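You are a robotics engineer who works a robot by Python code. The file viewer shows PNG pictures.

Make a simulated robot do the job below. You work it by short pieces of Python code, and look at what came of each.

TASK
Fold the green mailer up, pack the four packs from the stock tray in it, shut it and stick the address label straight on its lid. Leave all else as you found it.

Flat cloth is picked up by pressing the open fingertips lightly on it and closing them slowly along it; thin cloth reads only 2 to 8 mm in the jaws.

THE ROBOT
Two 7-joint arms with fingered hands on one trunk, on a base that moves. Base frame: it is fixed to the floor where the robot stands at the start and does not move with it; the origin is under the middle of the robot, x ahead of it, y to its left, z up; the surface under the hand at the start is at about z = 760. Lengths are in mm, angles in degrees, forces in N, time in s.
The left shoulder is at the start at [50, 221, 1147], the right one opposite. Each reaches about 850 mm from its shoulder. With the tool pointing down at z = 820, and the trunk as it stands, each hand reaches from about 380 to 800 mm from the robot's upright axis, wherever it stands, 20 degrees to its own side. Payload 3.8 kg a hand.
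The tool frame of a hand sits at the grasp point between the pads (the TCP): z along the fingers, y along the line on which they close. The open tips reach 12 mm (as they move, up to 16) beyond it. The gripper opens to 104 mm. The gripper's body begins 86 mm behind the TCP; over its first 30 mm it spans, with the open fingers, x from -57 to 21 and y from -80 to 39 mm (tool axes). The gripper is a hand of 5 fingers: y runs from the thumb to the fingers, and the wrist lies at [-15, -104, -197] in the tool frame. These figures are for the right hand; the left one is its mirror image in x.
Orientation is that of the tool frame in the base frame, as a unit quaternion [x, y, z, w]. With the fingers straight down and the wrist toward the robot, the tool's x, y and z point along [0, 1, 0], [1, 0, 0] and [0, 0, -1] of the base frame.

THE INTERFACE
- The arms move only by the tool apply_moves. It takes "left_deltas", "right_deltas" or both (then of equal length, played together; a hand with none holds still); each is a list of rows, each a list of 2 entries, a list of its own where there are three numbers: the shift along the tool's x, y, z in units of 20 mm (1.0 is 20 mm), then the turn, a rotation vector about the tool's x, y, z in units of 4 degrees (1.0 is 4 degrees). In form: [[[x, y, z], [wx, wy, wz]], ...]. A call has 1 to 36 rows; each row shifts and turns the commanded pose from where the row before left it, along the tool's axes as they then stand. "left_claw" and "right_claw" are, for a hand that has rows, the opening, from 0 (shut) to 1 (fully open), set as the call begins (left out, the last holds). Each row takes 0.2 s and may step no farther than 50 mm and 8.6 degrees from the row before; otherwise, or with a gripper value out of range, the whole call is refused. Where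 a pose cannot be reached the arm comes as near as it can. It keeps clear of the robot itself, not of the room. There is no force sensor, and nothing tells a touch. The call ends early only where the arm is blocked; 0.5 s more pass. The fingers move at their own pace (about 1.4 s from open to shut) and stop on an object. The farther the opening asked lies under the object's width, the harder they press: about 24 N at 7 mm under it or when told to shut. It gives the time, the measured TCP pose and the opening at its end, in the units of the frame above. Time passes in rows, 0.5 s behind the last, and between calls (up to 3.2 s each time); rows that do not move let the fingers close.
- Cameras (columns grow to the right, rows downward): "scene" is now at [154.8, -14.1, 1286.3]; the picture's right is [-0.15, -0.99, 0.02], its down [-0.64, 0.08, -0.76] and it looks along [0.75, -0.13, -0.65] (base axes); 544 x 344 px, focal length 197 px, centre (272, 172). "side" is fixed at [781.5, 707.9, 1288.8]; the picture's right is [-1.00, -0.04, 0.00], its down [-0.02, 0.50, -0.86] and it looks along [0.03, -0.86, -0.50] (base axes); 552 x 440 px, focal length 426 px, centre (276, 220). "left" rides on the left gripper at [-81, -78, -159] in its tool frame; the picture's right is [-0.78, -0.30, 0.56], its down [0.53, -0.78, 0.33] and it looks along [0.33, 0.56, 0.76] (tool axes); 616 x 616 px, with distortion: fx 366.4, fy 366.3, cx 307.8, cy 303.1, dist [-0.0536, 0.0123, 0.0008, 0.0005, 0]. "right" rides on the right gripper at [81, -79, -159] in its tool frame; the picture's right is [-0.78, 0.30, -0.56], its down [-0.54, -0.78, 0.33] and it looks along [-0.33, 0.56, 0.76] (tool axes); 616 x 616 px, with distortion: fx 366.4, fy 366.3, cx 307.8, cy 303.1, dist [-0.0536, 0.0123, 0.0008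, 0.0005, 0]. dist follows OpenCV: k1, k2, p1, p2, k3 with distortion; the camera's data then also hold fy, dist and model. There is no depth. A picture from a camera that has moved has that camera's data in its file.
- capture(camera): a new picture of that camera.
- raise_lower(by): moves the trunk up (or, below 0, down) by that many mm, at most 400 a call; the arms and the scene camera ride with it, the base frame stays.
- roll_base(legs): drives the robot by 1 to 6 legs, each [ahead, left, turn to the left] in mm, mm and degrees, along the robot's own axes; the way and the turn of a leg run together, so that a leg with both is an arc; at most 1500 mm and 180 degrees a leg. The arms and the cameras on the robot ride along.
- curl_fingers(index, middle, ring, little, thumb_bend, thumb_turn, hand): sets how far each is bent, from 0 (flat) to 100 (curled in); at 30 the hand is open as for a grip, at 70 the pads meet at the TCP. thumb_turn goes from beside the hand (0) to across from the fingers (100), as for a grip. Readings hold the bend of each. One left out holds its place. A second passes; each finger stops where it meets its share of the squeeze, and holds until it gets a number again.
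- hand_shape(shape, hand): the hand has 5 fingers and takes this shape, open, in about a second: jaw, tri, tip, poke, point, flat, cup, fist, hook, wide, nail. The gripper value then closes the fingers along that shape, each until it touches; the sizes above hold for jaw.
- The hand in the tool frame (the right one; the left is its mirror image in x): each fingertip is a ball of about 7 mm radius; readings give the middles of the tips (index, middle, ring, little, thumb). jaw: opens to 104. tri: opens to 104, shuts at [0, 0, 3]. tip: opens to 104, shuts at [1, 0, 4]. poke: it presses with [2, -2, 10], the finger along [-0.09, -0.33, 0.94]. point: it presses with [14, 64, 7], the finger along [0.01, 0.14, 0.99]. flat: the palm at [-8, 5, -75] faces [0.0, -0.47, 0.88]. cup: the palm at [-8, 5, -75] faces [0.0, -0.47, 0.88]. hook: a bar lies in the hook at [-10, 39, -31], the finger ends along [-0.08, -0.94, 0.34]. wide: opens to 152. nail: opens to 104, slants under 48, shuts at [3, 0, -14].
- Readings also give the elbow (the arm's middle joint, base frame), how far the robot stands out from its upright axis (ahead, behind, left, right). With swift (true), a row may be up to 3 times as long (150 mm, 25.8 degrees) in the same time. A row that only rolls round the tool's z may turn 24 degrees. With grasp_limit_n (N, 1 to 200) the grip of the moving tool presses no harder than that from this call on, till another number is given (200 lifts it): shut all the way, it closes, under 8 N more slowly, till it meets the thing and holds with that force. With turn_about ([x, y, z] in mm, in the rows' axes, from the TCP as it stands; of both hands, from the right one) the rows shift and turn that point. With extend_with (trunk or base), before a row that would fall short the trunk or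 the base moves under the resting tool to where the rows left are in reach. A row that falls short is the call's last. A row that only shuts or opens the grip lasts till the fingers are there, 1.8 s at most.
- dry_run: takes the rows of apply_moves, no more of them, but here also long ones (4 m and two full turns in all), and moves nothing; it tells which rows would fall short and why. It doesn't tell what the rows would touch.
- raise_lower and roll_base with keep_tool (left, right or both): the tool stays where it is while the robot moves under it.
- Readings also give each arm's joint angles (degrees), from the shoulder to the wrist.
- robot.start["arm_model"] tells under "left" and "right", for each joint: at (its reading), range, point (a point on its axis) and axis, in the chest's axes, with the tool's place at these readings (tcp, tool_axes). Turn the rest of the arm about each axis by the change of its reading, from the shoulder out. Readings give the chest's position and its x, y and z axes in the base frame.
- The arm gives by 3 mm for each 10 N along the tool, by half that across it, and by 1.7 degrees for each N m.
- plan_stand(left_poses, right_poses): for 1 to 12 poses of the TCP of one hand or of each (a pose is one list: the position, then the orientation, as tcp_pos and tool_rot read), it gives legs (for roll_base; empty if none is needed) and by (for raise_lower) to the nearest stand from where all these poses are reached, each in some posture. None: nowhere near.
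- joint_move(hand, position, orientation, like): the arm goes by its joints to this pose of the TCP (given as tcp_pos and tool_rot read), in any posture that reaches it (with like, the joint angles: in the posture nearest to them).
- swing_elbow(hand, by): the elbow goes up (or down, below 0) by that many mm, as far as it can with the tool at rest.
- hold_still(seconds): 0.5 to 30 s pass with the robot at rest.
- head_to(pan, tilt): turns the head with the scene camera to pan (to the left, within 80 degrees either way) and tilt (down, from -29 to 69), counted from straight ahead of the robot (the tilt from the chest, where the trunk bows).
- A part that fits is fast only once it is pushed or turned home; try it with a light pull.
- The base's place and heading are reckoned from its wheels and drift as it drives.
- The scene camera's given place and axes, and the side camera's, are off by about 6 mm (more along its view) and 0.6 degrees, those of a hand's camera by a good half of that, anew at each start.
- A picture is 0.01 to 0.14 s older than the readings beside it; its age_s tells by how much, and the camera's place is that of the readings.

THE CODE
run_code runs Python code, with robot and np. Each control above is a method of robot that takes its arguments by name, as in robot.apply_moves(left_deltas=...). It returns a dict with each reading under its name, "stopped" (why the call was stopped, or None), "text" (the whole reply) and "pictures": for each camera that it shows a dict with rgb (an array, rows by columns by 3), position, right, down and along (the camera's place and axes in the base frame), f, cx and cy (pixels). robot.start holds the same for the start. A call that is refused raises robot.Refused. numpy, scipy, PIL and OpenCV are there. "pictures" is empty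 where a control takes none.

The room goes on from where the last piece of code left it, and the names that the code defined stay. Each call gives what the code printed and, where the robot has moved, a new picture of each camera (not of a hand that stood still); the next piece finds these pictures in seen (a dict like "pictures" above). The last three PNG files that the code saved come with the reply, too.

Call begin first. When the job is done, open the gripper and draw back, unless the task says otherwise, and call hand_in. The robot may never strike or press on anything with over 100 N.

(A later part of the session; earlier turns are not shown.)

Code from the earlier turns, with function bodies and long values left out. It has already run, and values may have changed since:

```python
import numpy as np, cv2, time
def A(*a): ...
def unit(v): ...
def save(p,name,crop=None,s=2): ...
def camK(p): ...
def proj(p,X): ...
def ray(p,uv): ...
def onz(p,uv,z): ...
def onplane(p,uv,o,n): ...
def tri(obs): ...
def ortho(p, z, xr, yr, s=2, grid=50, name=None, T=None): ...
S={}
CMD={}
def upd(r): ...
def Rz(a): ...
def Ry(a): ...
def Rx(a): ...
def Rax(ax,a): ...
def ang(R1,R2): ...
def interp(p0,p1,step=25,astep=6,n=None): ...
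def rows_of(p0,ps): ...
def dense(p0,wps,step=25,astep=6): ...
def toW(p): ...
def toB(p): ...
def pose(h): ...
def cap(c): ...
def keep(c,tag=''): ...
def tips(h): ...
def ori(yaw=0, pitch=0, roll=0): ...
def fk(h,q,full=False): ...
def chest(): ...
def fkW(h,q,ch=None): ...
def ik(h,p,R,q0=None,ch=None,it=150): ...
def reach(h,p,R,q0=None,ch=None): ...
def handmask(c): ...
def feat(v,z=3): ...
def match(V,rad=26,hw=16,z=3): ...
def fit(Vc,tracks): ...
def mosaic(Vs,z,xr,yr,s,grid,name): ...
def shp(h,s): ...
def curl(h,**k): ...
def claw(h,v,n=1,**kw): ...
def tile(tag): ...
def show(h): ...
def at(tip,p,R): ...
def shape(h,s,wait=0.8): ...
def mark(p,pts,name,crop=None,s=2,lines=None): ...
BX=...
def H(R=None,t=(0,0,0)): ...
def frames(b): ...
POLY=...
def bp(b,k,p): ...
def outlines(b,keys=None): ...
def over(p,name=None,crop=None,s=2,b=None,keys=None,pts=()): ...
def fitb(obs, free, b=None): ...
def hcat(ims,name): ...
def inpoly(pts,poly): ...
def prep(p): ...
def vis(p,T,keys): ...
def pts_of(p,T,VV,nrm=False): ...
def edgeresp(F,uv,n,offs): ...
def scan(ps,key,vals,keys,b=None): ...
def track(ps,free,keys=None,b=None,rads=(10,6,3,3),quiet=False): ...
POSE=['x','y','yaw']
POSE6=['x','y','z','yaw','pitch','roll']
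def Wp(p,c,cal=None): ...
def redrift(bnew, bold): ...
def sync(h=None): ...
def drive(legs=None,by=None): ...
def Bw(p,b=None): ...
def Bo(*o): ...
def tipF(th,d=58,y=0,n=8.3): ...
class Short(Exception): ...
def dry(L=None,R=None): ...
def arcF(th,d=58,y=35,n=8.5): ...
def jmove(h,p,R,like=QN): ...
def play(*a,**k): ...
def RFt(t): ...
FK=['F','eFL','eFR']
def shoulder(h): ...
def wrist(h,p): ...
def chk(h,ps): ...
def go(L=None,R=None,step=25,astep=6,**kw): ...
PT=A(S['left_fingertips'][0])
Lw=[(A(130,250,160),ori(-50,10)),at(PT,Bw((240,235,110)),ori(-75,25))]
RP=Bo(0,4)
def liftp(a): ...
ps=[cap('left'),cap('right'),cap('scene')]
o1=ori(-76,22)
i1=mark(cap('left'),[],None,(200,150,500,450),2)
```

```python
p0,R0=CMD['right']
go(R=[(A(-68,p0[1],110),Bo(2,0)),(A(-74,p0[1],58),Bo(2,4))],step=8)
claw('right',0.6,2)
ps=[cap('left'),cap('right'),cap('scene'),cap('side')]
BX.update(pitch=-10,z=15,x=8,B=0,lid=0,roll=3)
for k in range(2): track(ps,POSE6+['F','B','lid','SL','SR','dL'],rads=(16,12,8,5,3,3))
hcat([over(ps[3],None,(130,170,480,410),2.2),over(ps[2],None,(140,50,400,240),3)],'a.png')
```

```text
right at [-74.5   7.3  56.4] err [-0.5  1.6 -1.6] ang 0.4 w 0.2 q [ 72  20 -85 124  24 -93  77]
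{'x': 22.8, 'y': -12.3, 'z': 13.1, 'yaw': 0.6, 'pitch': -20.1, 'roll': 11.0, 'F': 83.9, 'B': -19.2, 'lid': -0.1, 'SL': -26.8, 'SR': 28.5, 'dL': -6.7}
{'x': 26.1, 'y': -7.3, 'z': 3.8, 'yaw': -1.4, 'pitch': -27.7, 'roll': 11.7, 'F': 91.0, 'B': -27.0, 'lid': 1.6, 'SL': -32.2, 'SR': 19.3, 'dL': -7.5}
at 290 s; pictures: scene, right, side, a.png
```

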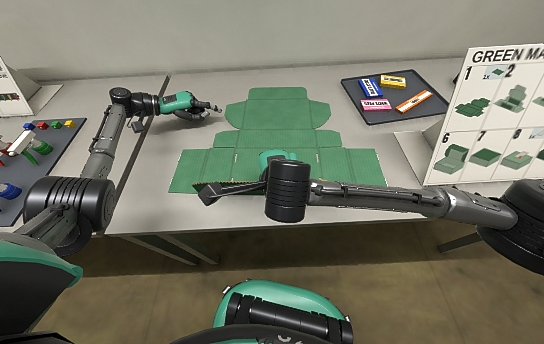

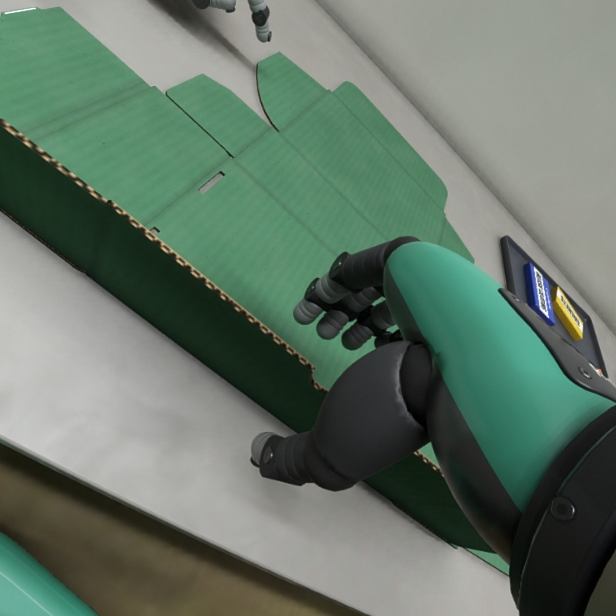

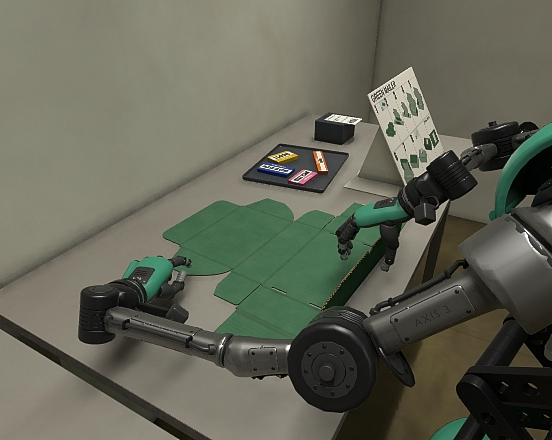

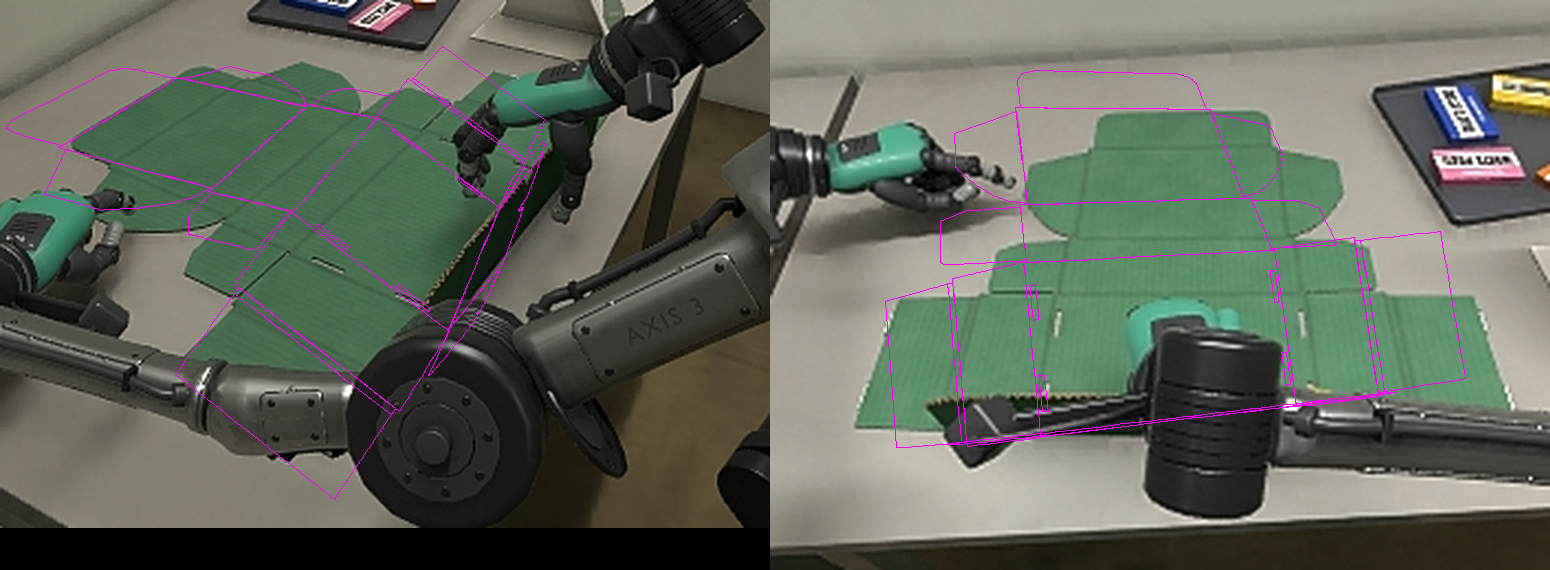

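```python
BX.update(x=3,y=-8,z=1.3,yaw=-11,pitch=0,roll=0,B=0,lid=0,SL=0,SR=0,dL=0,F=80)
ps=[cap('right'),cap('scene'),cap('side'),cap('left')]
NF=[k for k in POLY if k not in FK]
best=[]
for k in range(2):
    scan(ps,'yaw',np.arange(-16,-4,1),NF); scan(ps,'y',np.arange(-30,20,3),NF); scan(ps,'x',np.arange(-15,25,3),NF)
track(ps,POSE,NF); scan(ps,'F',np.arange(60,100,2),FK); track(ps,POSE+['F'])
hcat([over(ps[2],None,(130,170,480,410),2.2),over(ps[1],None,(140,50,400,240),3)],'a.png')
```

```text
{'x': 2.0, 'y': -14.8, 'yaw': -9.6}
{'x': 1.4, 'y': -14.8, 'yaw': -9.5, 'F': 64.2}
at 290 s; pictures: a.png
```

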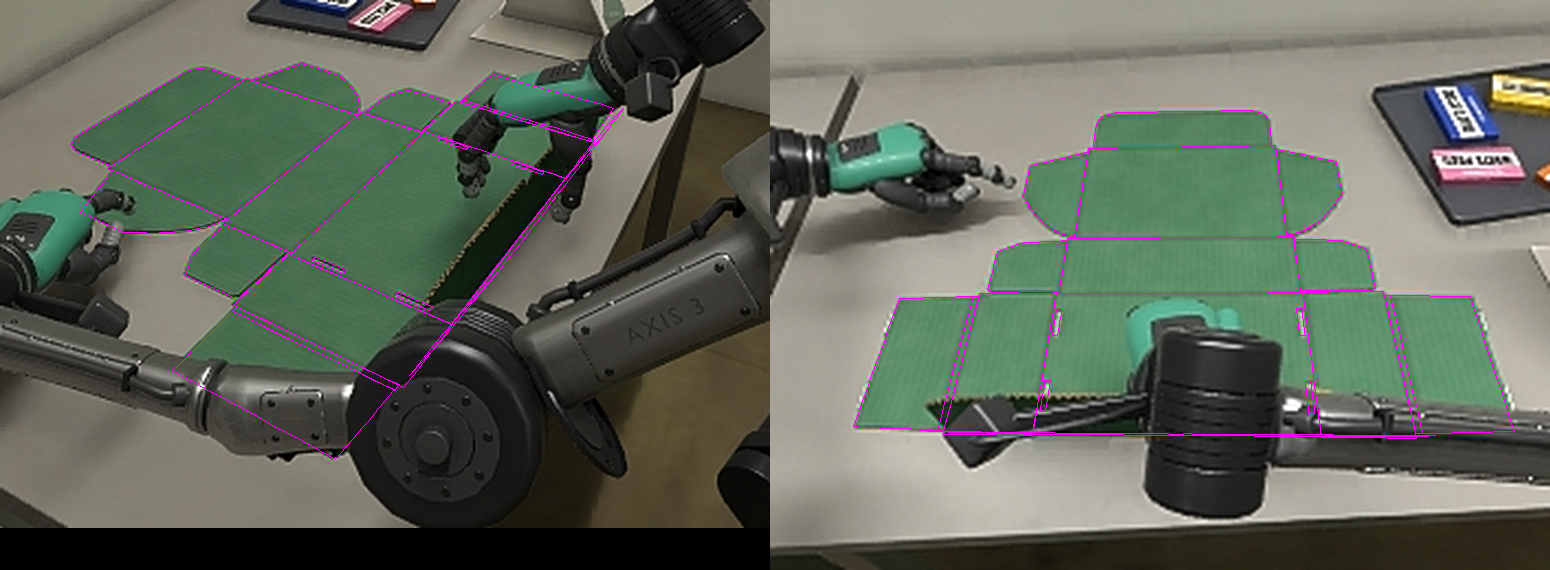

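```python
BX['F']=86; track(ps,POSE+['F'],rads=(5,3,3))
go(R=[(CMD['right'][0]+A(0,0,60),CMD['right'][1]),(Bw((-10,-20,125)),Bo(45))],step=15)
shape('right','jaw')
RH=Bo(45); go(R=(Bw((-2,-15,22)),RH),step=15); go(R=(Bw((-2,-15,8.5)),RH),step=4); show('right')
go(L=[at(PT,(230,150,110),ori(-72,20)),(Bw((215,170,100)),Bo(-57,4))])
shape('left','nail'); claw('left',0.46,2); print(S['left_fingertips'],S['left_width'])
ps=[cap('left'),cap('right'),cap('scene')]; track(ps,POSE+['F'],rads=(5,3,3))
```

```text
{'x': 1.7, 'y': -14.7, 'yaw': -9.6, 'F': 84.5}
right at [-11.8 -29.7 126.7] err [-0.4  3.   1.7] ang 0.5 w 61.7 q [ 80  28 -71 112  61 -70  24]
right jaw [[6.0, 57.8, 3.0], [-10.8, 59.2, 4.0], [-28.4, 60.4, 0.1], [-43.6, 56.7, -18.3], [-0.9, -58.7, 1.0]]
right at [ -3.8 -27.4  21. ] err [-1.1  1.8 -1. ] ang 0.4 w 97.3 q [ 72  27 -78 106  51 -60  22]
right at [ -1.7 -26.5  11.9] err [1.1 2.7 3.4] ang 1.1 w 96.9 q [ 71  27 -79 105  49 -58  22]
right cmd [ -2.8 -29.1   8.5] act [ -1.7 -26.5  11.9] tipz [ 9.9  9.  13.  31.4  9.8] bend [30.0, 30.0, 30.0, 31.0, 35.0, 98.0]
left at [243.4 117.3  98.6] err [ 1.4  0.3 -1.4] ang 0.2 w 95.7 q [ 60  37 -20  69  70 -79 -42]
left nail [[0.1, 57.4, 1.5], [8.8, -3.4, -46.6], [24.6, -7.0, -56.2], [36.0, -7.6, -61.8], [0.2, -59.3, 1.0]]
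[[-2.0, 30.8, -14.7], [7.5, -3.7, -47.8], [24.6, -7.0, -56.2], [37.1, -8.2, -61.9], [-0.9, -30.5, -14.2]] 46.9
{'x': 0.5, 'y': -14.3, 'yaw': -9.5, 'F': 84.8}
at 304 s; pictures: scene, right, left, side
```

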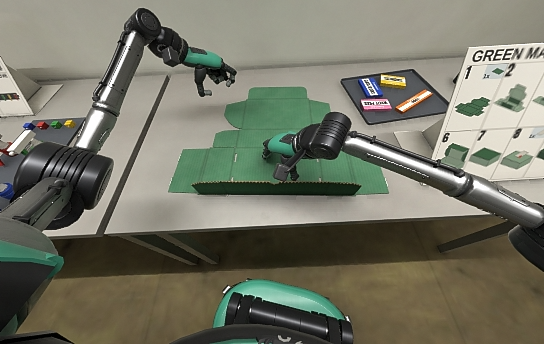

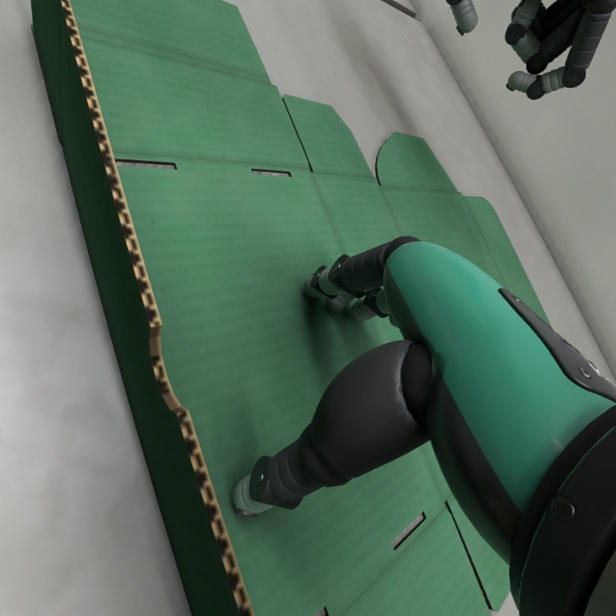

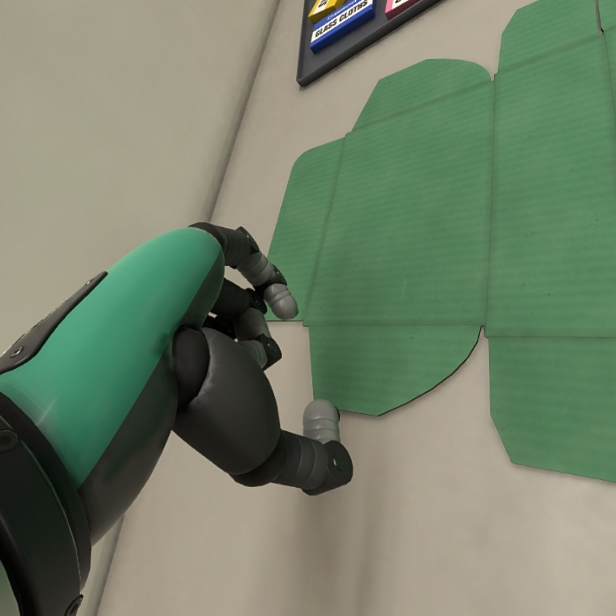

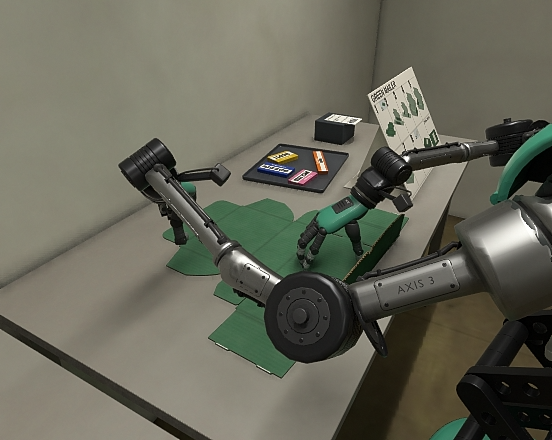

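```python
TH=A(-1,-30.7,-14)
RN=Bo(-59,4); e=A(212.5,174.7,0); nn=A(-0.514,0.857,0)
def thp(d,z): return at(TH,Bw(e+nn*d+A(0,0,z)),RN)
go(L=[thp(15,40),thp(15,14)],step=12)
for z in (11,9,7.5,6.5):
    go(L=thp(15,z),quiet=True); print(z,tips('left')[[0,4]].ravel(),pose('left')[0][2]-CMD['left'][0][2])
i1=over(cap('left'),None,(220,260,460,520),2.5)
```

```text
left at [245.8 107.9   1. ] err [-0.3  0.2 -1.2] ang 0.2 w 47.2 q [ 55  32 -21  60  69 -71 -53]
11 [255.   79.5  16.  233.8 136.9  11.2] 0.024372959692939844
9 [254.6  78.4  13.5 233.4 135.7   8.7] -0.47562704030706016
7.5 [255.2  80.5  12.  234.  137.8   7.2] -0.47562704030706016
6.5 [254.9  80.4  11.9 233.8 137.7   7.9] 0.4243729596929171
at 309 s; pictures: scene, right, left, side
```

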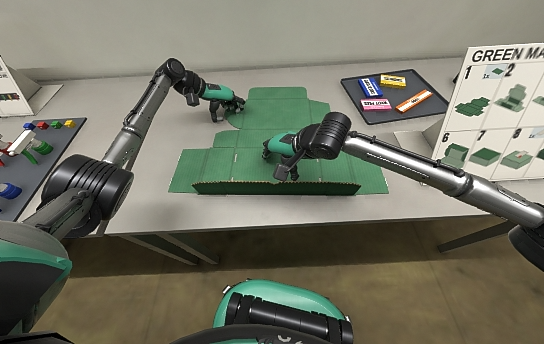

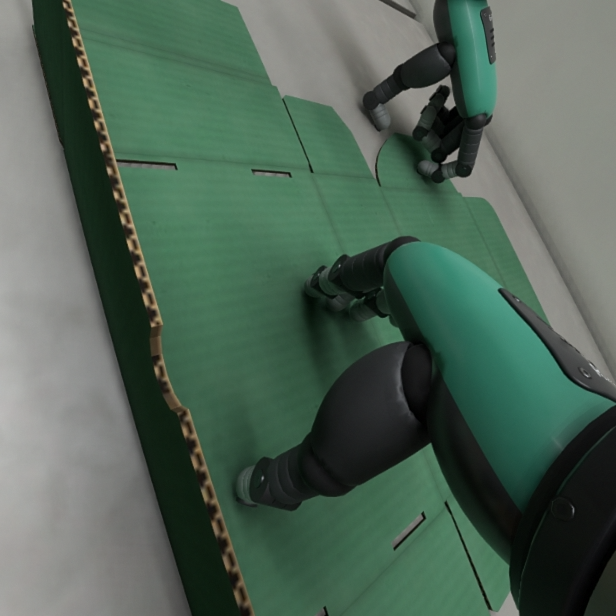

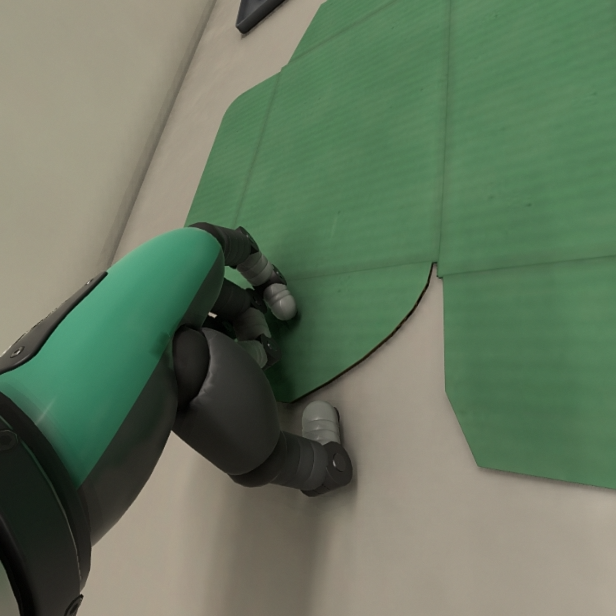

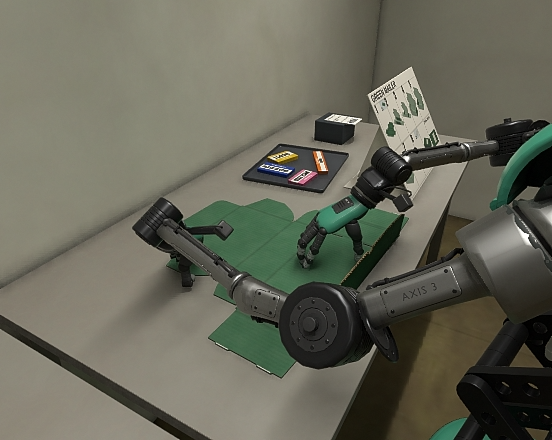

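```python
go(L=thp(4,6.5),step=2); print(tips('left')[[0,4]].ravel()); i2=over(cap('left'),None,(220,260,460,520),2.5)
go(L=thp(-6,6.5),step=2); print(tips('left')[[0,4]].ravel()); i3=over(cap('left'),None,(220,260,460,520),2.5)
hcat([i1,i2,i3],'a.png'); show('right')
```

```text
left at [250.4  98.4  -3.5] err [0.3 0.9 1.8] ang 0.2 w 47.4 q [ 57  30 -22  56  68 -70 -54]
[259.4  69.9  13.3 237.  128.7   8.8]
left at [255.3  91.8  -3.5] err [1.6 3.7 1.8] ang 0.2 w 47.8 q [ 58  29 -22  54  68 -70 -54]
[264.2  63.4  13.3 241.9 122.2   8.8]
right cmd [ -2.8 -29.1   8.5] act [ -1.7 -26.3  12.3] tipz [10.7 10.3 13.9 32.3  9.8] bend [30.0, 30.0, 30.0, 31.0, 35.0, 97.0]
at 315 s; pictures: scene, left, side, a.png
```

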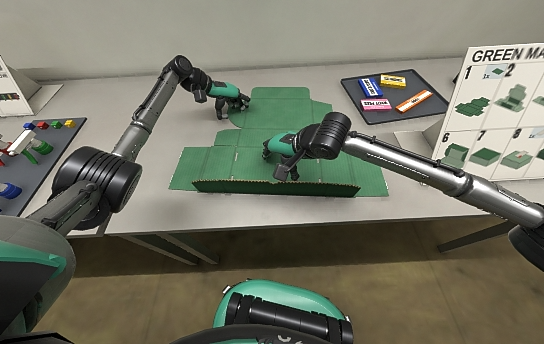

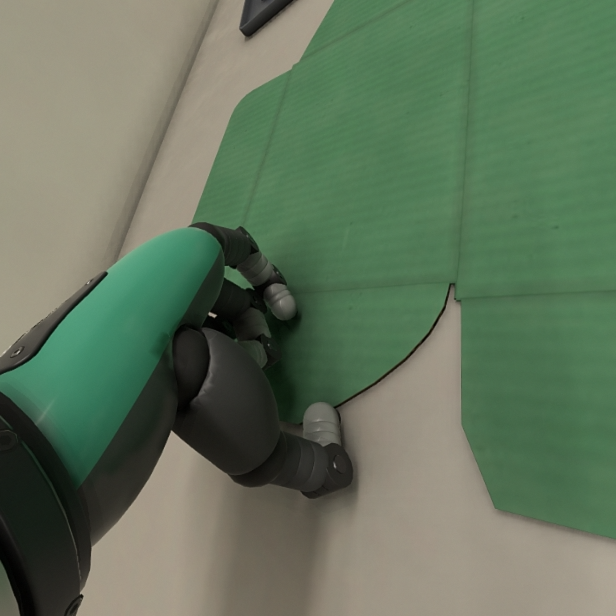

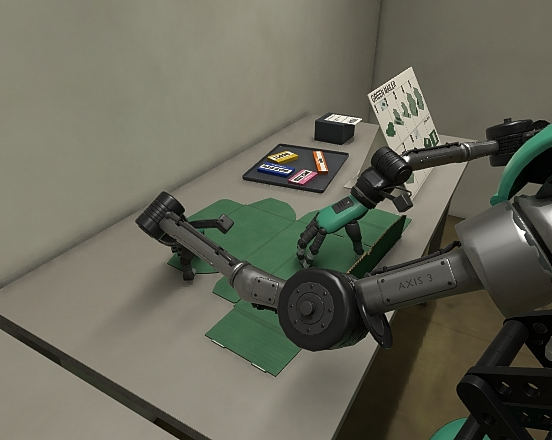

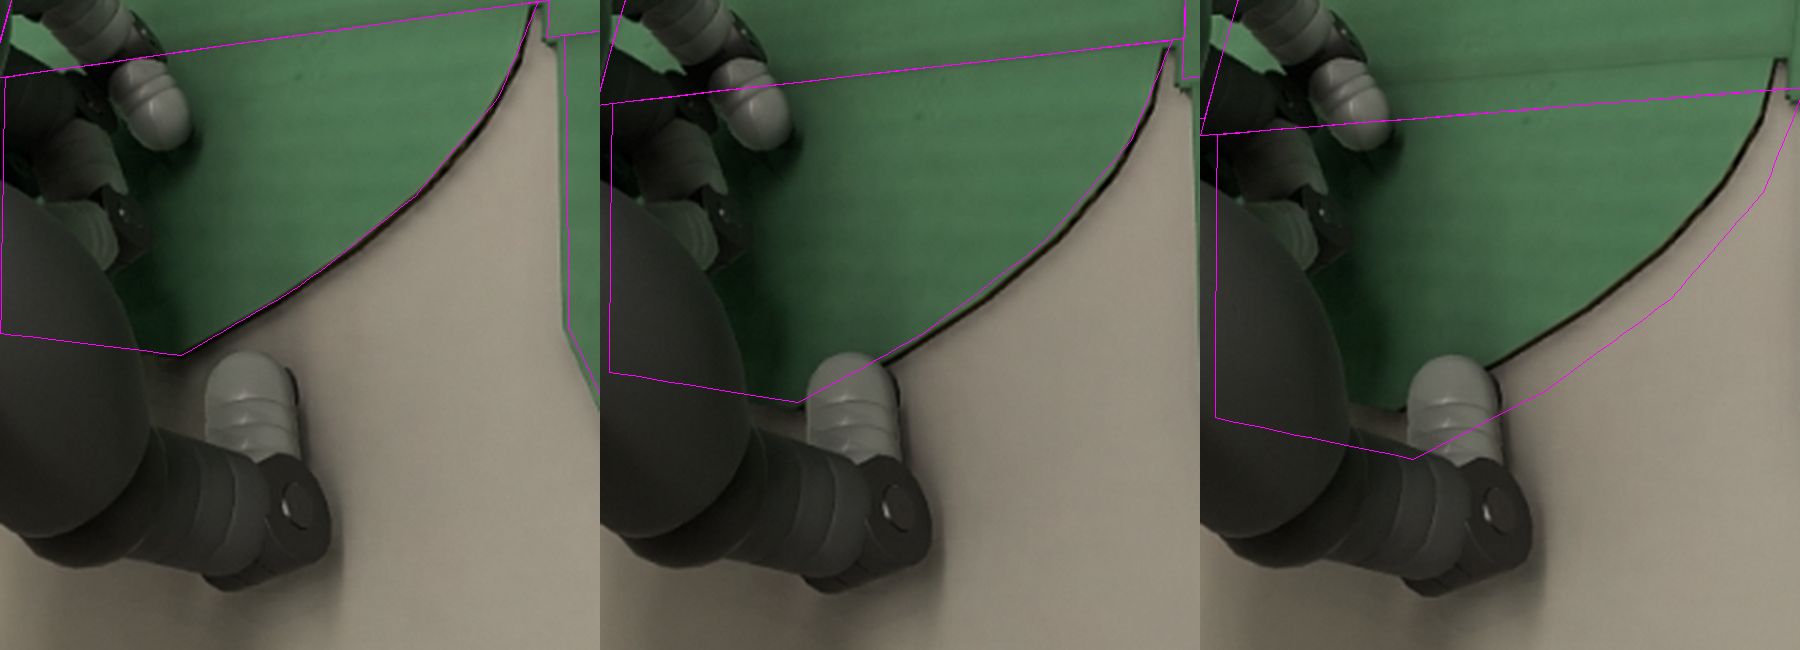

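```python
go(L=[thp(-7,10),thp(-8,14),thp(-10,20)],step=1.5); print(tips('left')[[0,4]].ravel())
hcat([mark(cap('left'),[],None,(220,260,460,520),2.5),mark(cap('right'),[],None,(330,50,500,220),3.8)],'a.png')
```

```text
left at [255.2  84.4   7.2] err [ 0. -0. -1.] ang 0.1 w 48.4 q [ 59  29 -22  56  68 -70 -52]
[264.2  56.1  24.1 242.8 113.2  18.8]
at 319 s; pictures: scene, left, side, a.png
```

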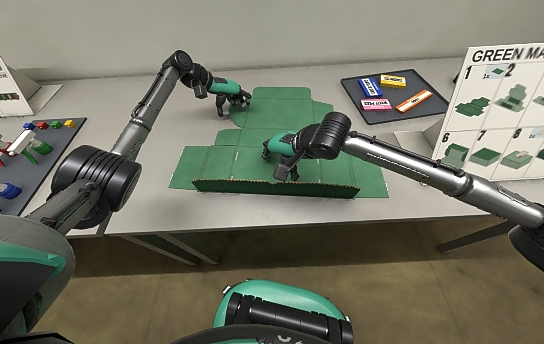

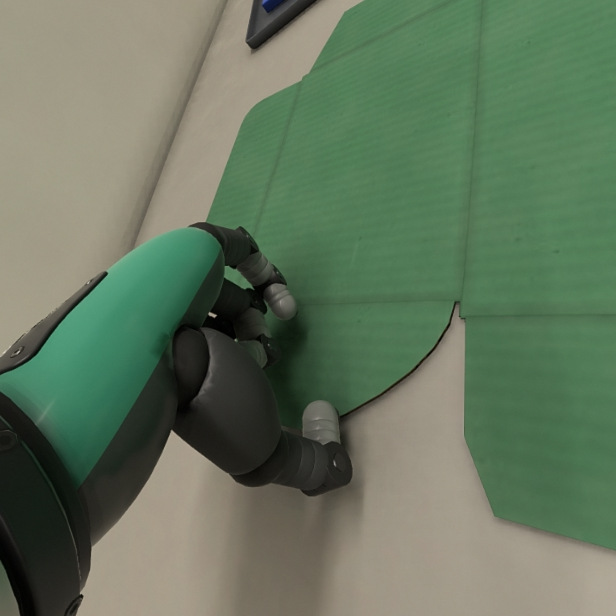

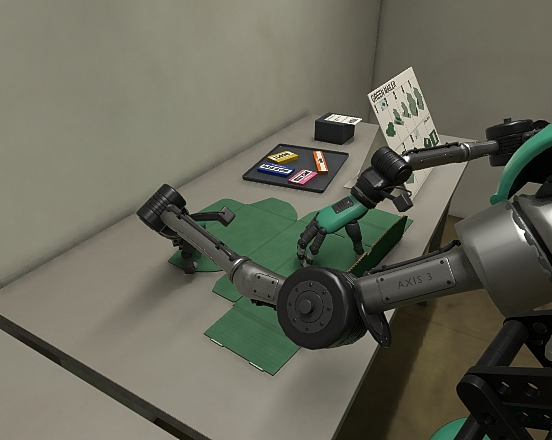

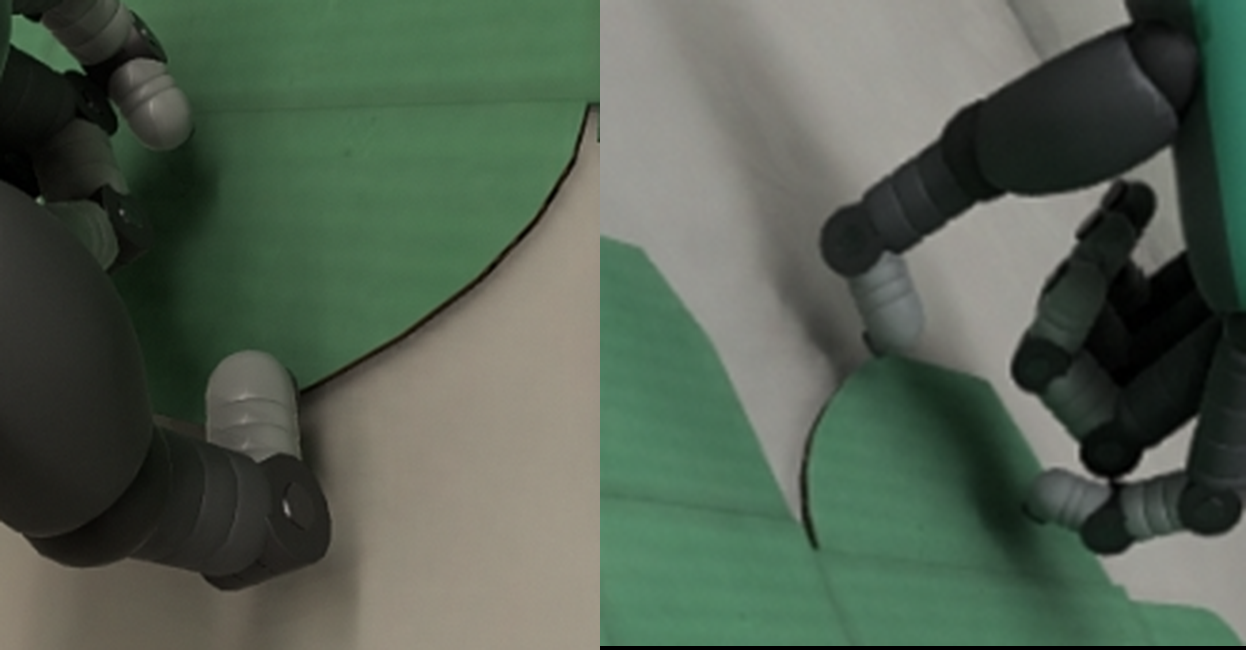

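```python
go(L=[thp(5,50),(A(150,200,170),ori(-40,0))],R=[(Bw((-2,-15,40)),RH),(Bw((-10,-20,130)),RH),(A(-20,-120,180),ori(10,-10))],quiet=True)
shape('left','flat'); shape('right','jaw')
ps=[cap('left'),cap('right'),cap('scene')]; BX['yaw']=-11.5; track(ps,POSE+['F'],rads=(8,5,3,3))
go(L=(A(100,280,170),ori(-30,0)),R=(A(-20,-60,180),ori(10,-10)),quiet=True)
drive([[35,8,0],[0,0,-15]])
upd(robot.head_to(pan=22,tilt=45))
go(L=(A(120,200,170),ori(-40,-10)),R=(A(-20,-150,170),ori(0,-10)))
ps=[cap('left'),cap('right')]; b1=dict(BX); track(ps,POSE,b=b1); redrift(b1,BX)
MT=A(S['left_fingertips'][1])
for p_,o in [((245,200,13),(-80,15)),((240,160,16),(-80,17)),((230,90,80),(-82,45)),((160,100,135),(-90,35)),((80,100,160),(-95,25))]:
    reach('left',*at(MT,Bw(p_),Bo(*o)))
reach('right',Bw((-82,8,57)),Bo(0,4)); reach('right',Bw((-55,8,170)),Bo(0,-2));
```

```text
left flat [[-12.1, 96.0, -24.3], [10.6, 106.2, -19.7], [32.8, 96.3, -24.2], [54.7, 76.2, -36.1], [-41.3, 56.4, -47.4]]
right jaw [[6.0, 57.8, 3.0], [-11.4, 59.4, 4.6], [-28.4, 60.4, 0.1], [-43.6, 56.7, -18.3], [-0.4, -60.3, 1.2]]
{'x': 1.9, 'y': -15.2, 'yaw': -12.1, 'F': 85.9}
robot [-433.1   55.5] -35.2 chest [-409.6   37.7  343.9] L [174.  120.9 167.2] R [ -31.1 -174.2  180.1] [577.0, 340.0, 545.0, 373.0] [-180.0, 277.0]
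left at [120.5 198.4 171.2] err [ 0.5 -1.6  1.2] ang 0.2 w 96.2 q [  -5   54   47  126   70 -102    3]
right at [ -20.4 -150.8  170.1] err [-0.4 -0.8  0.1] ang 0.3 w 98.8 q [ 89  19 -70 107  63 -90  46]
{'x': 1.6, 'y': -18.1, 'yaw': -12.2}
drift [-0.2 -2.9  0. ] -0.15910658526276933
left [276.2 227.  -33.5] err 0.2 q [  45.   50.    5.   32.   88.  -93. -103.] elbow [-19. 312. 199.] wrist [297. 378. 130.]
left [262.9 187.2 -33.9] err 0.0 q [ 35.  47.   9.  46.  91. -90. -95.] elbow [-41. 319. 171.] wrist [284. 344. 124.]
left [239.4  86.5  -9. ] err 0.0 q [  37.   35.   18.   42.  103.  -95. -100.] elbow [-48. 273. 138.] wrist [269. 298.  57.]
left [184.7 125.4  57.9] err 0.0 q [  21.   41.   24.   72.  105. -100.  -83.] elbow [-87. 329. 132.] wrist [241. 317. 160.]
left [116.7 153.   97.3] err 0.0 q [   7.   42.   34.   95.  106. -104.  -73.] elbow [-127.  367.  131.] wrist [183. 319. 232.]
right [-76.6   9.8  57. ] err 0.0 q [ 78.   2. -94. 118.  26. -97.  88.] elbow [-272. -299.  220.] wrist [-195.   20.  246.]
right [-50.2   4.1 170. ] err 0.0 q [  91.   -2.  -79.  112.   49. -102.   81.] elbow [-246. -294.  290.] wrist [-149.   10.  371.]
at 332 s; pictures: scene, right, left, side
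```

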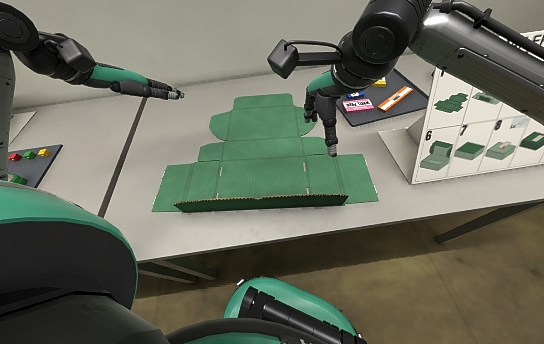

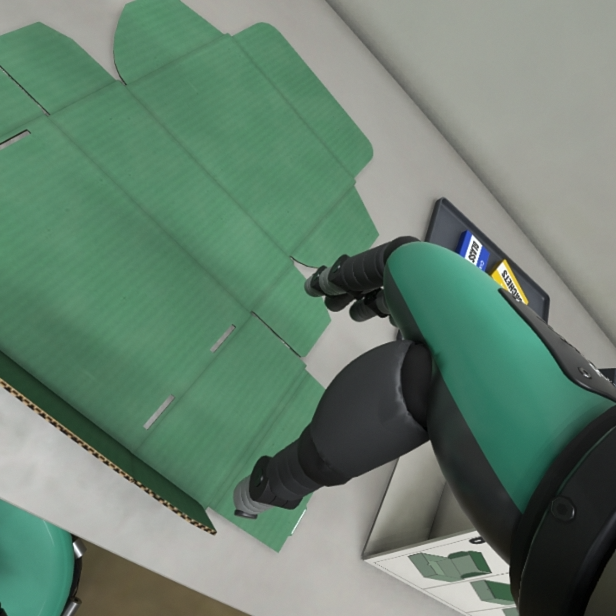

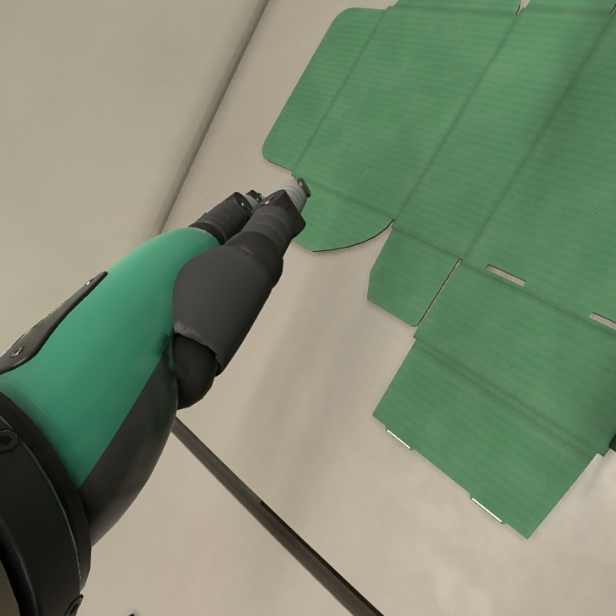

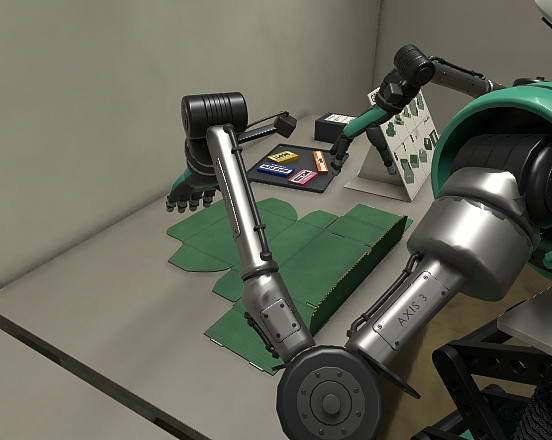

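```python
drive([[-25,55,0]])
go(L=(A(140,220,170),ori(-45,-10)),R=(A(-20,-130,170),ori(0,-10)),quiet=True)
ps=[cap('left'),cap('right')]; b1=dict(BX); track(ps,POSE,b=b1); redrift(b1,BX)
go(L=[at(MT,Bw((245,230,120)),Bo(-65,10)),at(MT,Bw((245,215,70)),Bo(-78,15))])
print('elbow',toW(S['left_elbow']))
RP=Bo(0,4)
go(R=[(Bw((-78,8,140)),RP)],rc=0.55)
go(R=[(Bw((-78,8,57)),RP)],step=12)
claw('right',0,2,grasp_limit_n=18); print(S['right_width'],tips('right')[[0,4]], Bw((-83,8,52)))
```

```text
robot [-423.2  115.5] -35.1 chest [-401.1   96.4  344.3] L [129.2 257.5 172.3] R [-12.3 -91.3 167.4] [540.0, 364.0, 535.0, 355.0] [-179.0, 278.0]
{'x': 2.5, 'y': -13.3, 'yaw': -12.0}
drift [0.6 1.9 0. ] 0.08525897043396924
left at [275.7 244.2  22.7] err [-0.2  2.8 -0.8] ang 0.3 w 96.2 q [ 32  52  11  57  94 -90 -84]
elbow [-39.  397.7 182.9]
right at [-70.4  10.6 142.2] err [2.3 1.6 2.2] ang 0.3 w 57.3 q [  85   10  -82  127   38 -102   82]
right at [-70.2  10.4  59.2] err [2.5 1.5 2.2] ang 0.5 w 57.4 q [ 80  13 -93 124  27 -93  85]
0.0 [[-65.8  16.3  56.4]
 [-79.8  13.6  55.7]] [-77.6  10.   52. ]
at 343 s; pictures: scene, right, left, side
```

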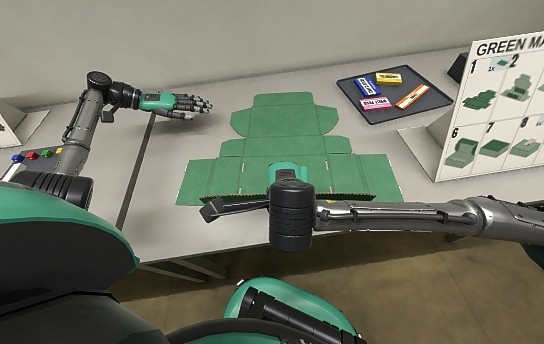

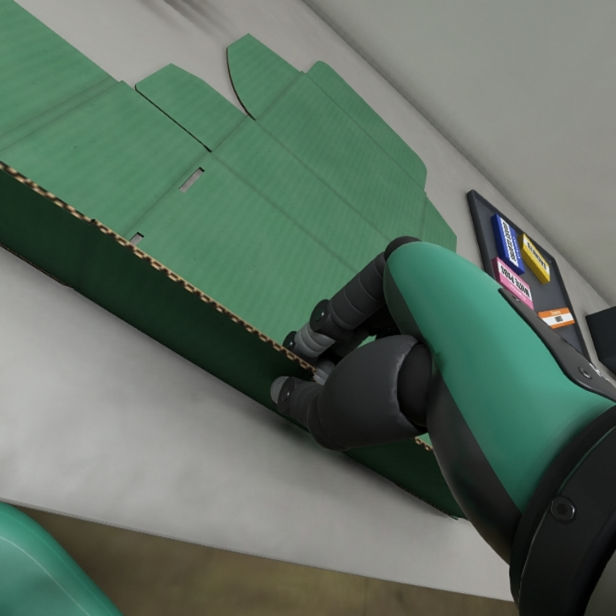

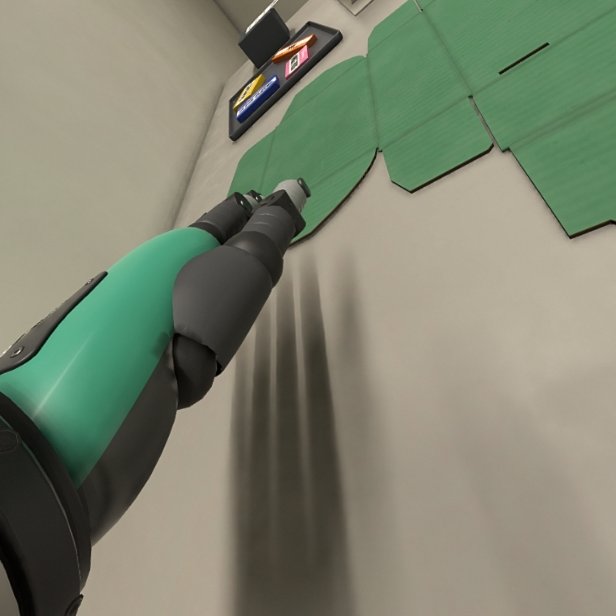

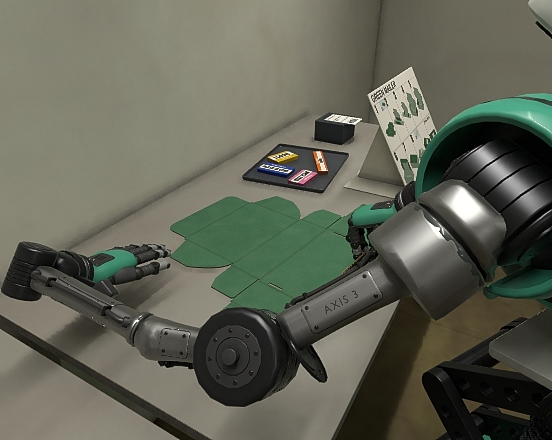

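```python
Bf=dict(BX)
def liftp(a):
    c=A(384,0,0); return (Bw(c+Ry(a)@(A(-78,8,57)-c),Bf),Rz(Bf['yaw'])@ori(0,4-a*0.6))
go(R=[liftp(a) for a in (2,5,8,11,14)],step=8)
ps=[cap('left'),cap('right'),cap('scene')]
BX.update(pitch=15.5,z=91,x=BX['x']+14,B=1,lid=2,F=82)
track(ps,POSE6+['F','B','lid'],rads=(12,8,5,3,3))
print(bp(BX,'T',(72,0)),bp(BX,'dL',(68,68)),bp(BX,'dL',(123,68)),bp(BX,'iL',(73,76)))
hcat([over(ps[0],None,(250,0,616,400),1.3),over(ps[2],None,(140,50,420,240),2.6)],'a.png')
```

```text
right at [-43.4   6.1 166.7] err [ 2.4  2.9 -0.4] ang 0.3 w 0.0 q [ 93   8 -78 116  54 -98  77]
{'x': 16.5, 'y': -22.1, 'z': 90.5, 'yaw': -17.3, 'pitch': 14.1, 'roll': -0.2, 'F': 82.2, 'B': -0.1, 'lid': 1.6}
[ 373.8 -133.5    2.6] [279.9  86.9  36.7] [331.1  70.9  24.8] [168.9 229.4  71.9]
at 347 s; pictures: scene, right, side, a.png
```

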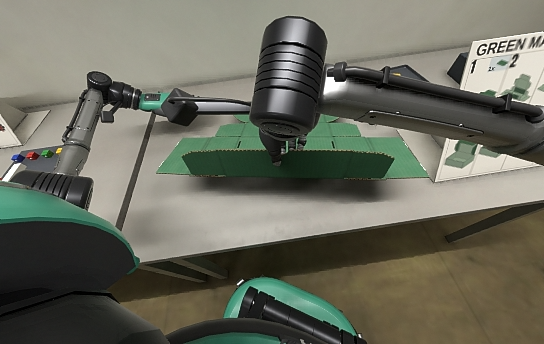

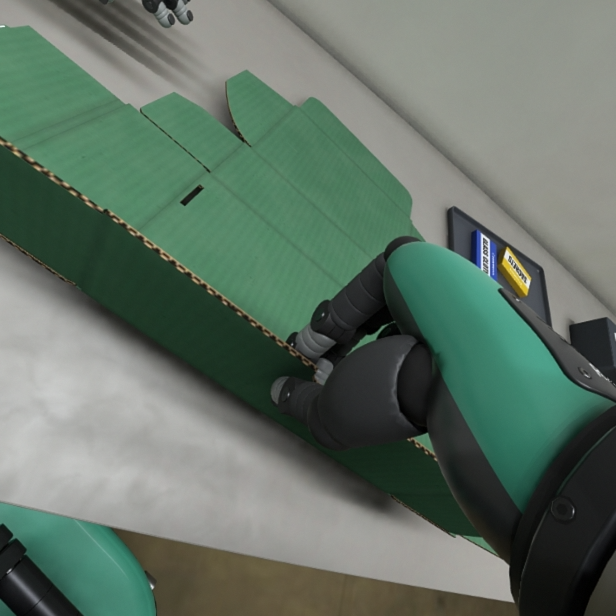

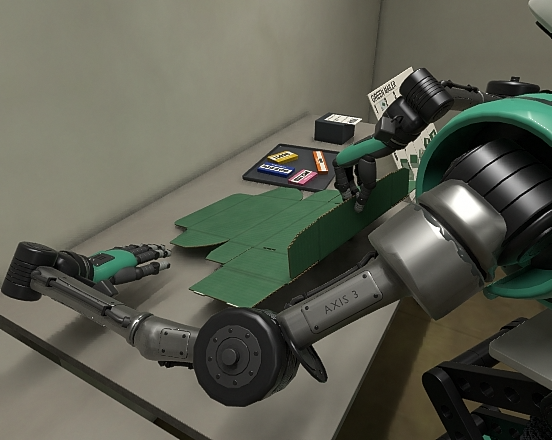

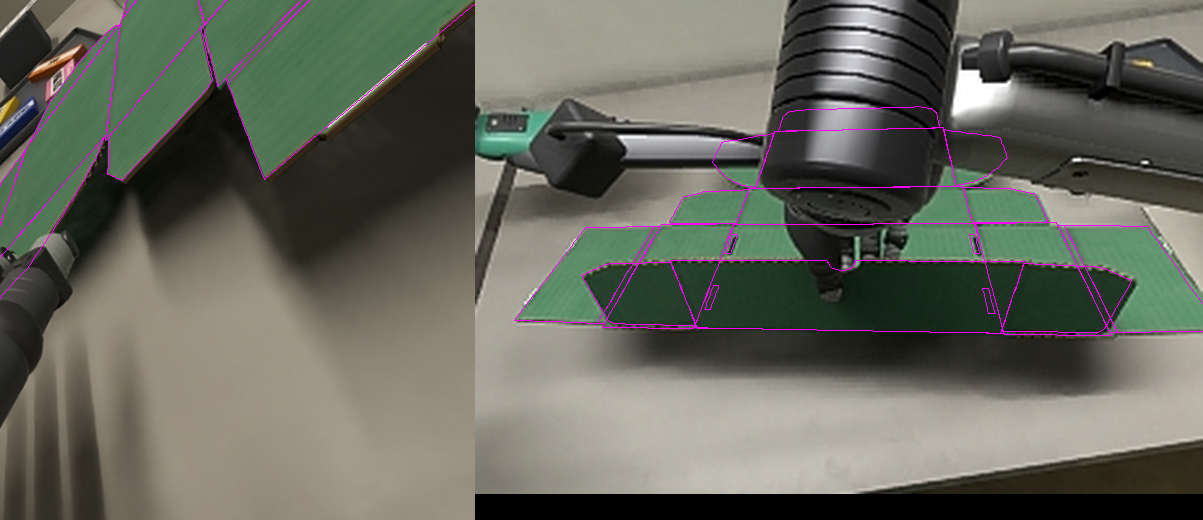

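```python
p0,R0=CMD['right']
go(R=[(p0+A(-50,-30,0),Rz(12)@R0)],step=6,astep=1.5)
ps=[cap('left'),cap('right'),cap('scene')]
BX.update(x=BX['x']-48,y=BX['y']-20,yaw=-11)
scan(ps,'yaw',np.arange(-18,-2,1),list(POLY))
track(ps,POSE6+['F','B','lid'],rads=(12,8,5,3,3))
print(bp(BX,'T',(72,0)),bp(BX,'dL',(68,68)),bp(BX,'dL',(123,68)),bp(BX,'iL',(73,76)),bp(BX,'iR',(73,-76)))
hcat([over(ps[0],None,(250,0,616,400),1.3),over(ps[2],None,(140,50,460,240),2.6)],'a.png')
```

```text
right at [-92.8 -25.2 168.6] err [3.  1.7 1.5] ang 0.3 w 0.0 q [ 90  21 -75 129  58 -93  66]
{'x': -30.5, 'y': -45.7, 'z': 91.1, 'yaw': -9.5, 'pitch': 14.2, 'roll': -0.9, 'F': 81.9, 'B': 0.3, 'lid': 1.2}
[ 338.6 -107.6    2.9] [215.1  98.1  35. ] [268.   89.2  22.9] [ 85.5 224.3  68.7] [  -6.9 -339.1   77.8]
at 349 s; pictures: scene, right, side, a.png
```

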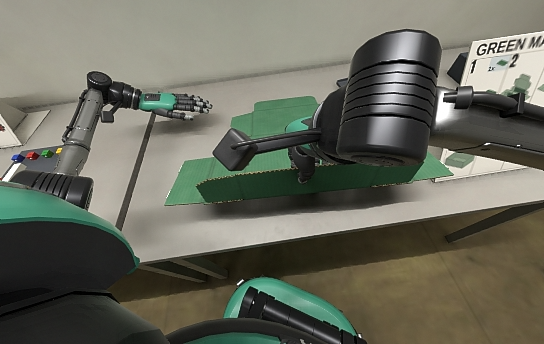

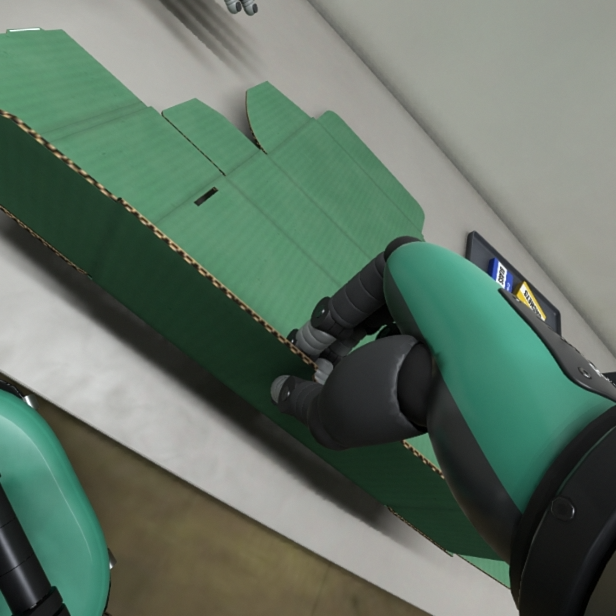

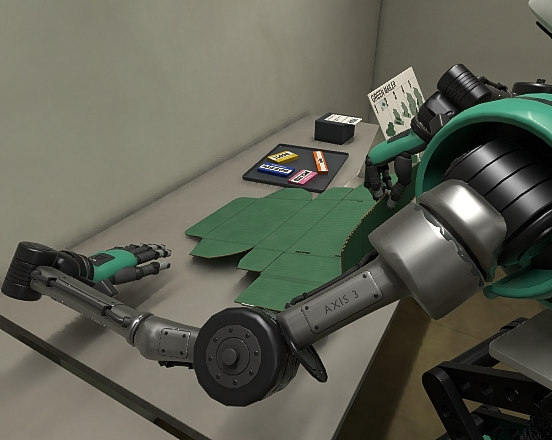

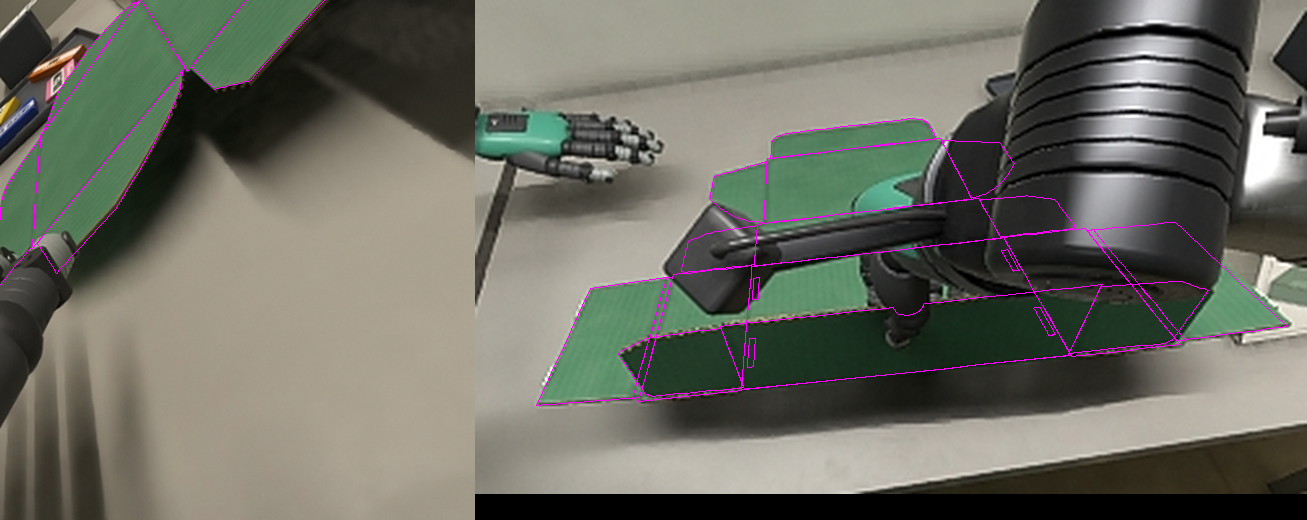

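```python
go(L=[at(MT,(228,135,40),ori(-90,15)),at(MT,(225,125,14),ori(-92,15))],step=12); print(tips('left')[:3].ravel())
go(L=[at(MT,(222,76,14),ori(-92,16)),at(MT,(221,58,30),ori(-92,23)),at(MT,(219,36,54),ori(-92,31))],step=5,astep=3)
print(toW(S['left_elbow']))
```

```text
left at [216.8 225.4 -32.8] err [-1.   2.7 -0.3] ang 0.2 w 96.2 q [ 13  47  17  72  95 -84 -84]
[201.7 139.6  15.8 224.  127.8  14.  246.6 137.7  15.8]
left at [211.8 119.6 -19.1] err [ 0.5  2.4 -1.5] ang 0.3 w 96.2 q [ 19  36  15  73 100 -80 -84]
[-92.8 372.3 109.7]
at 357 s; pictures: scene, left, side
```

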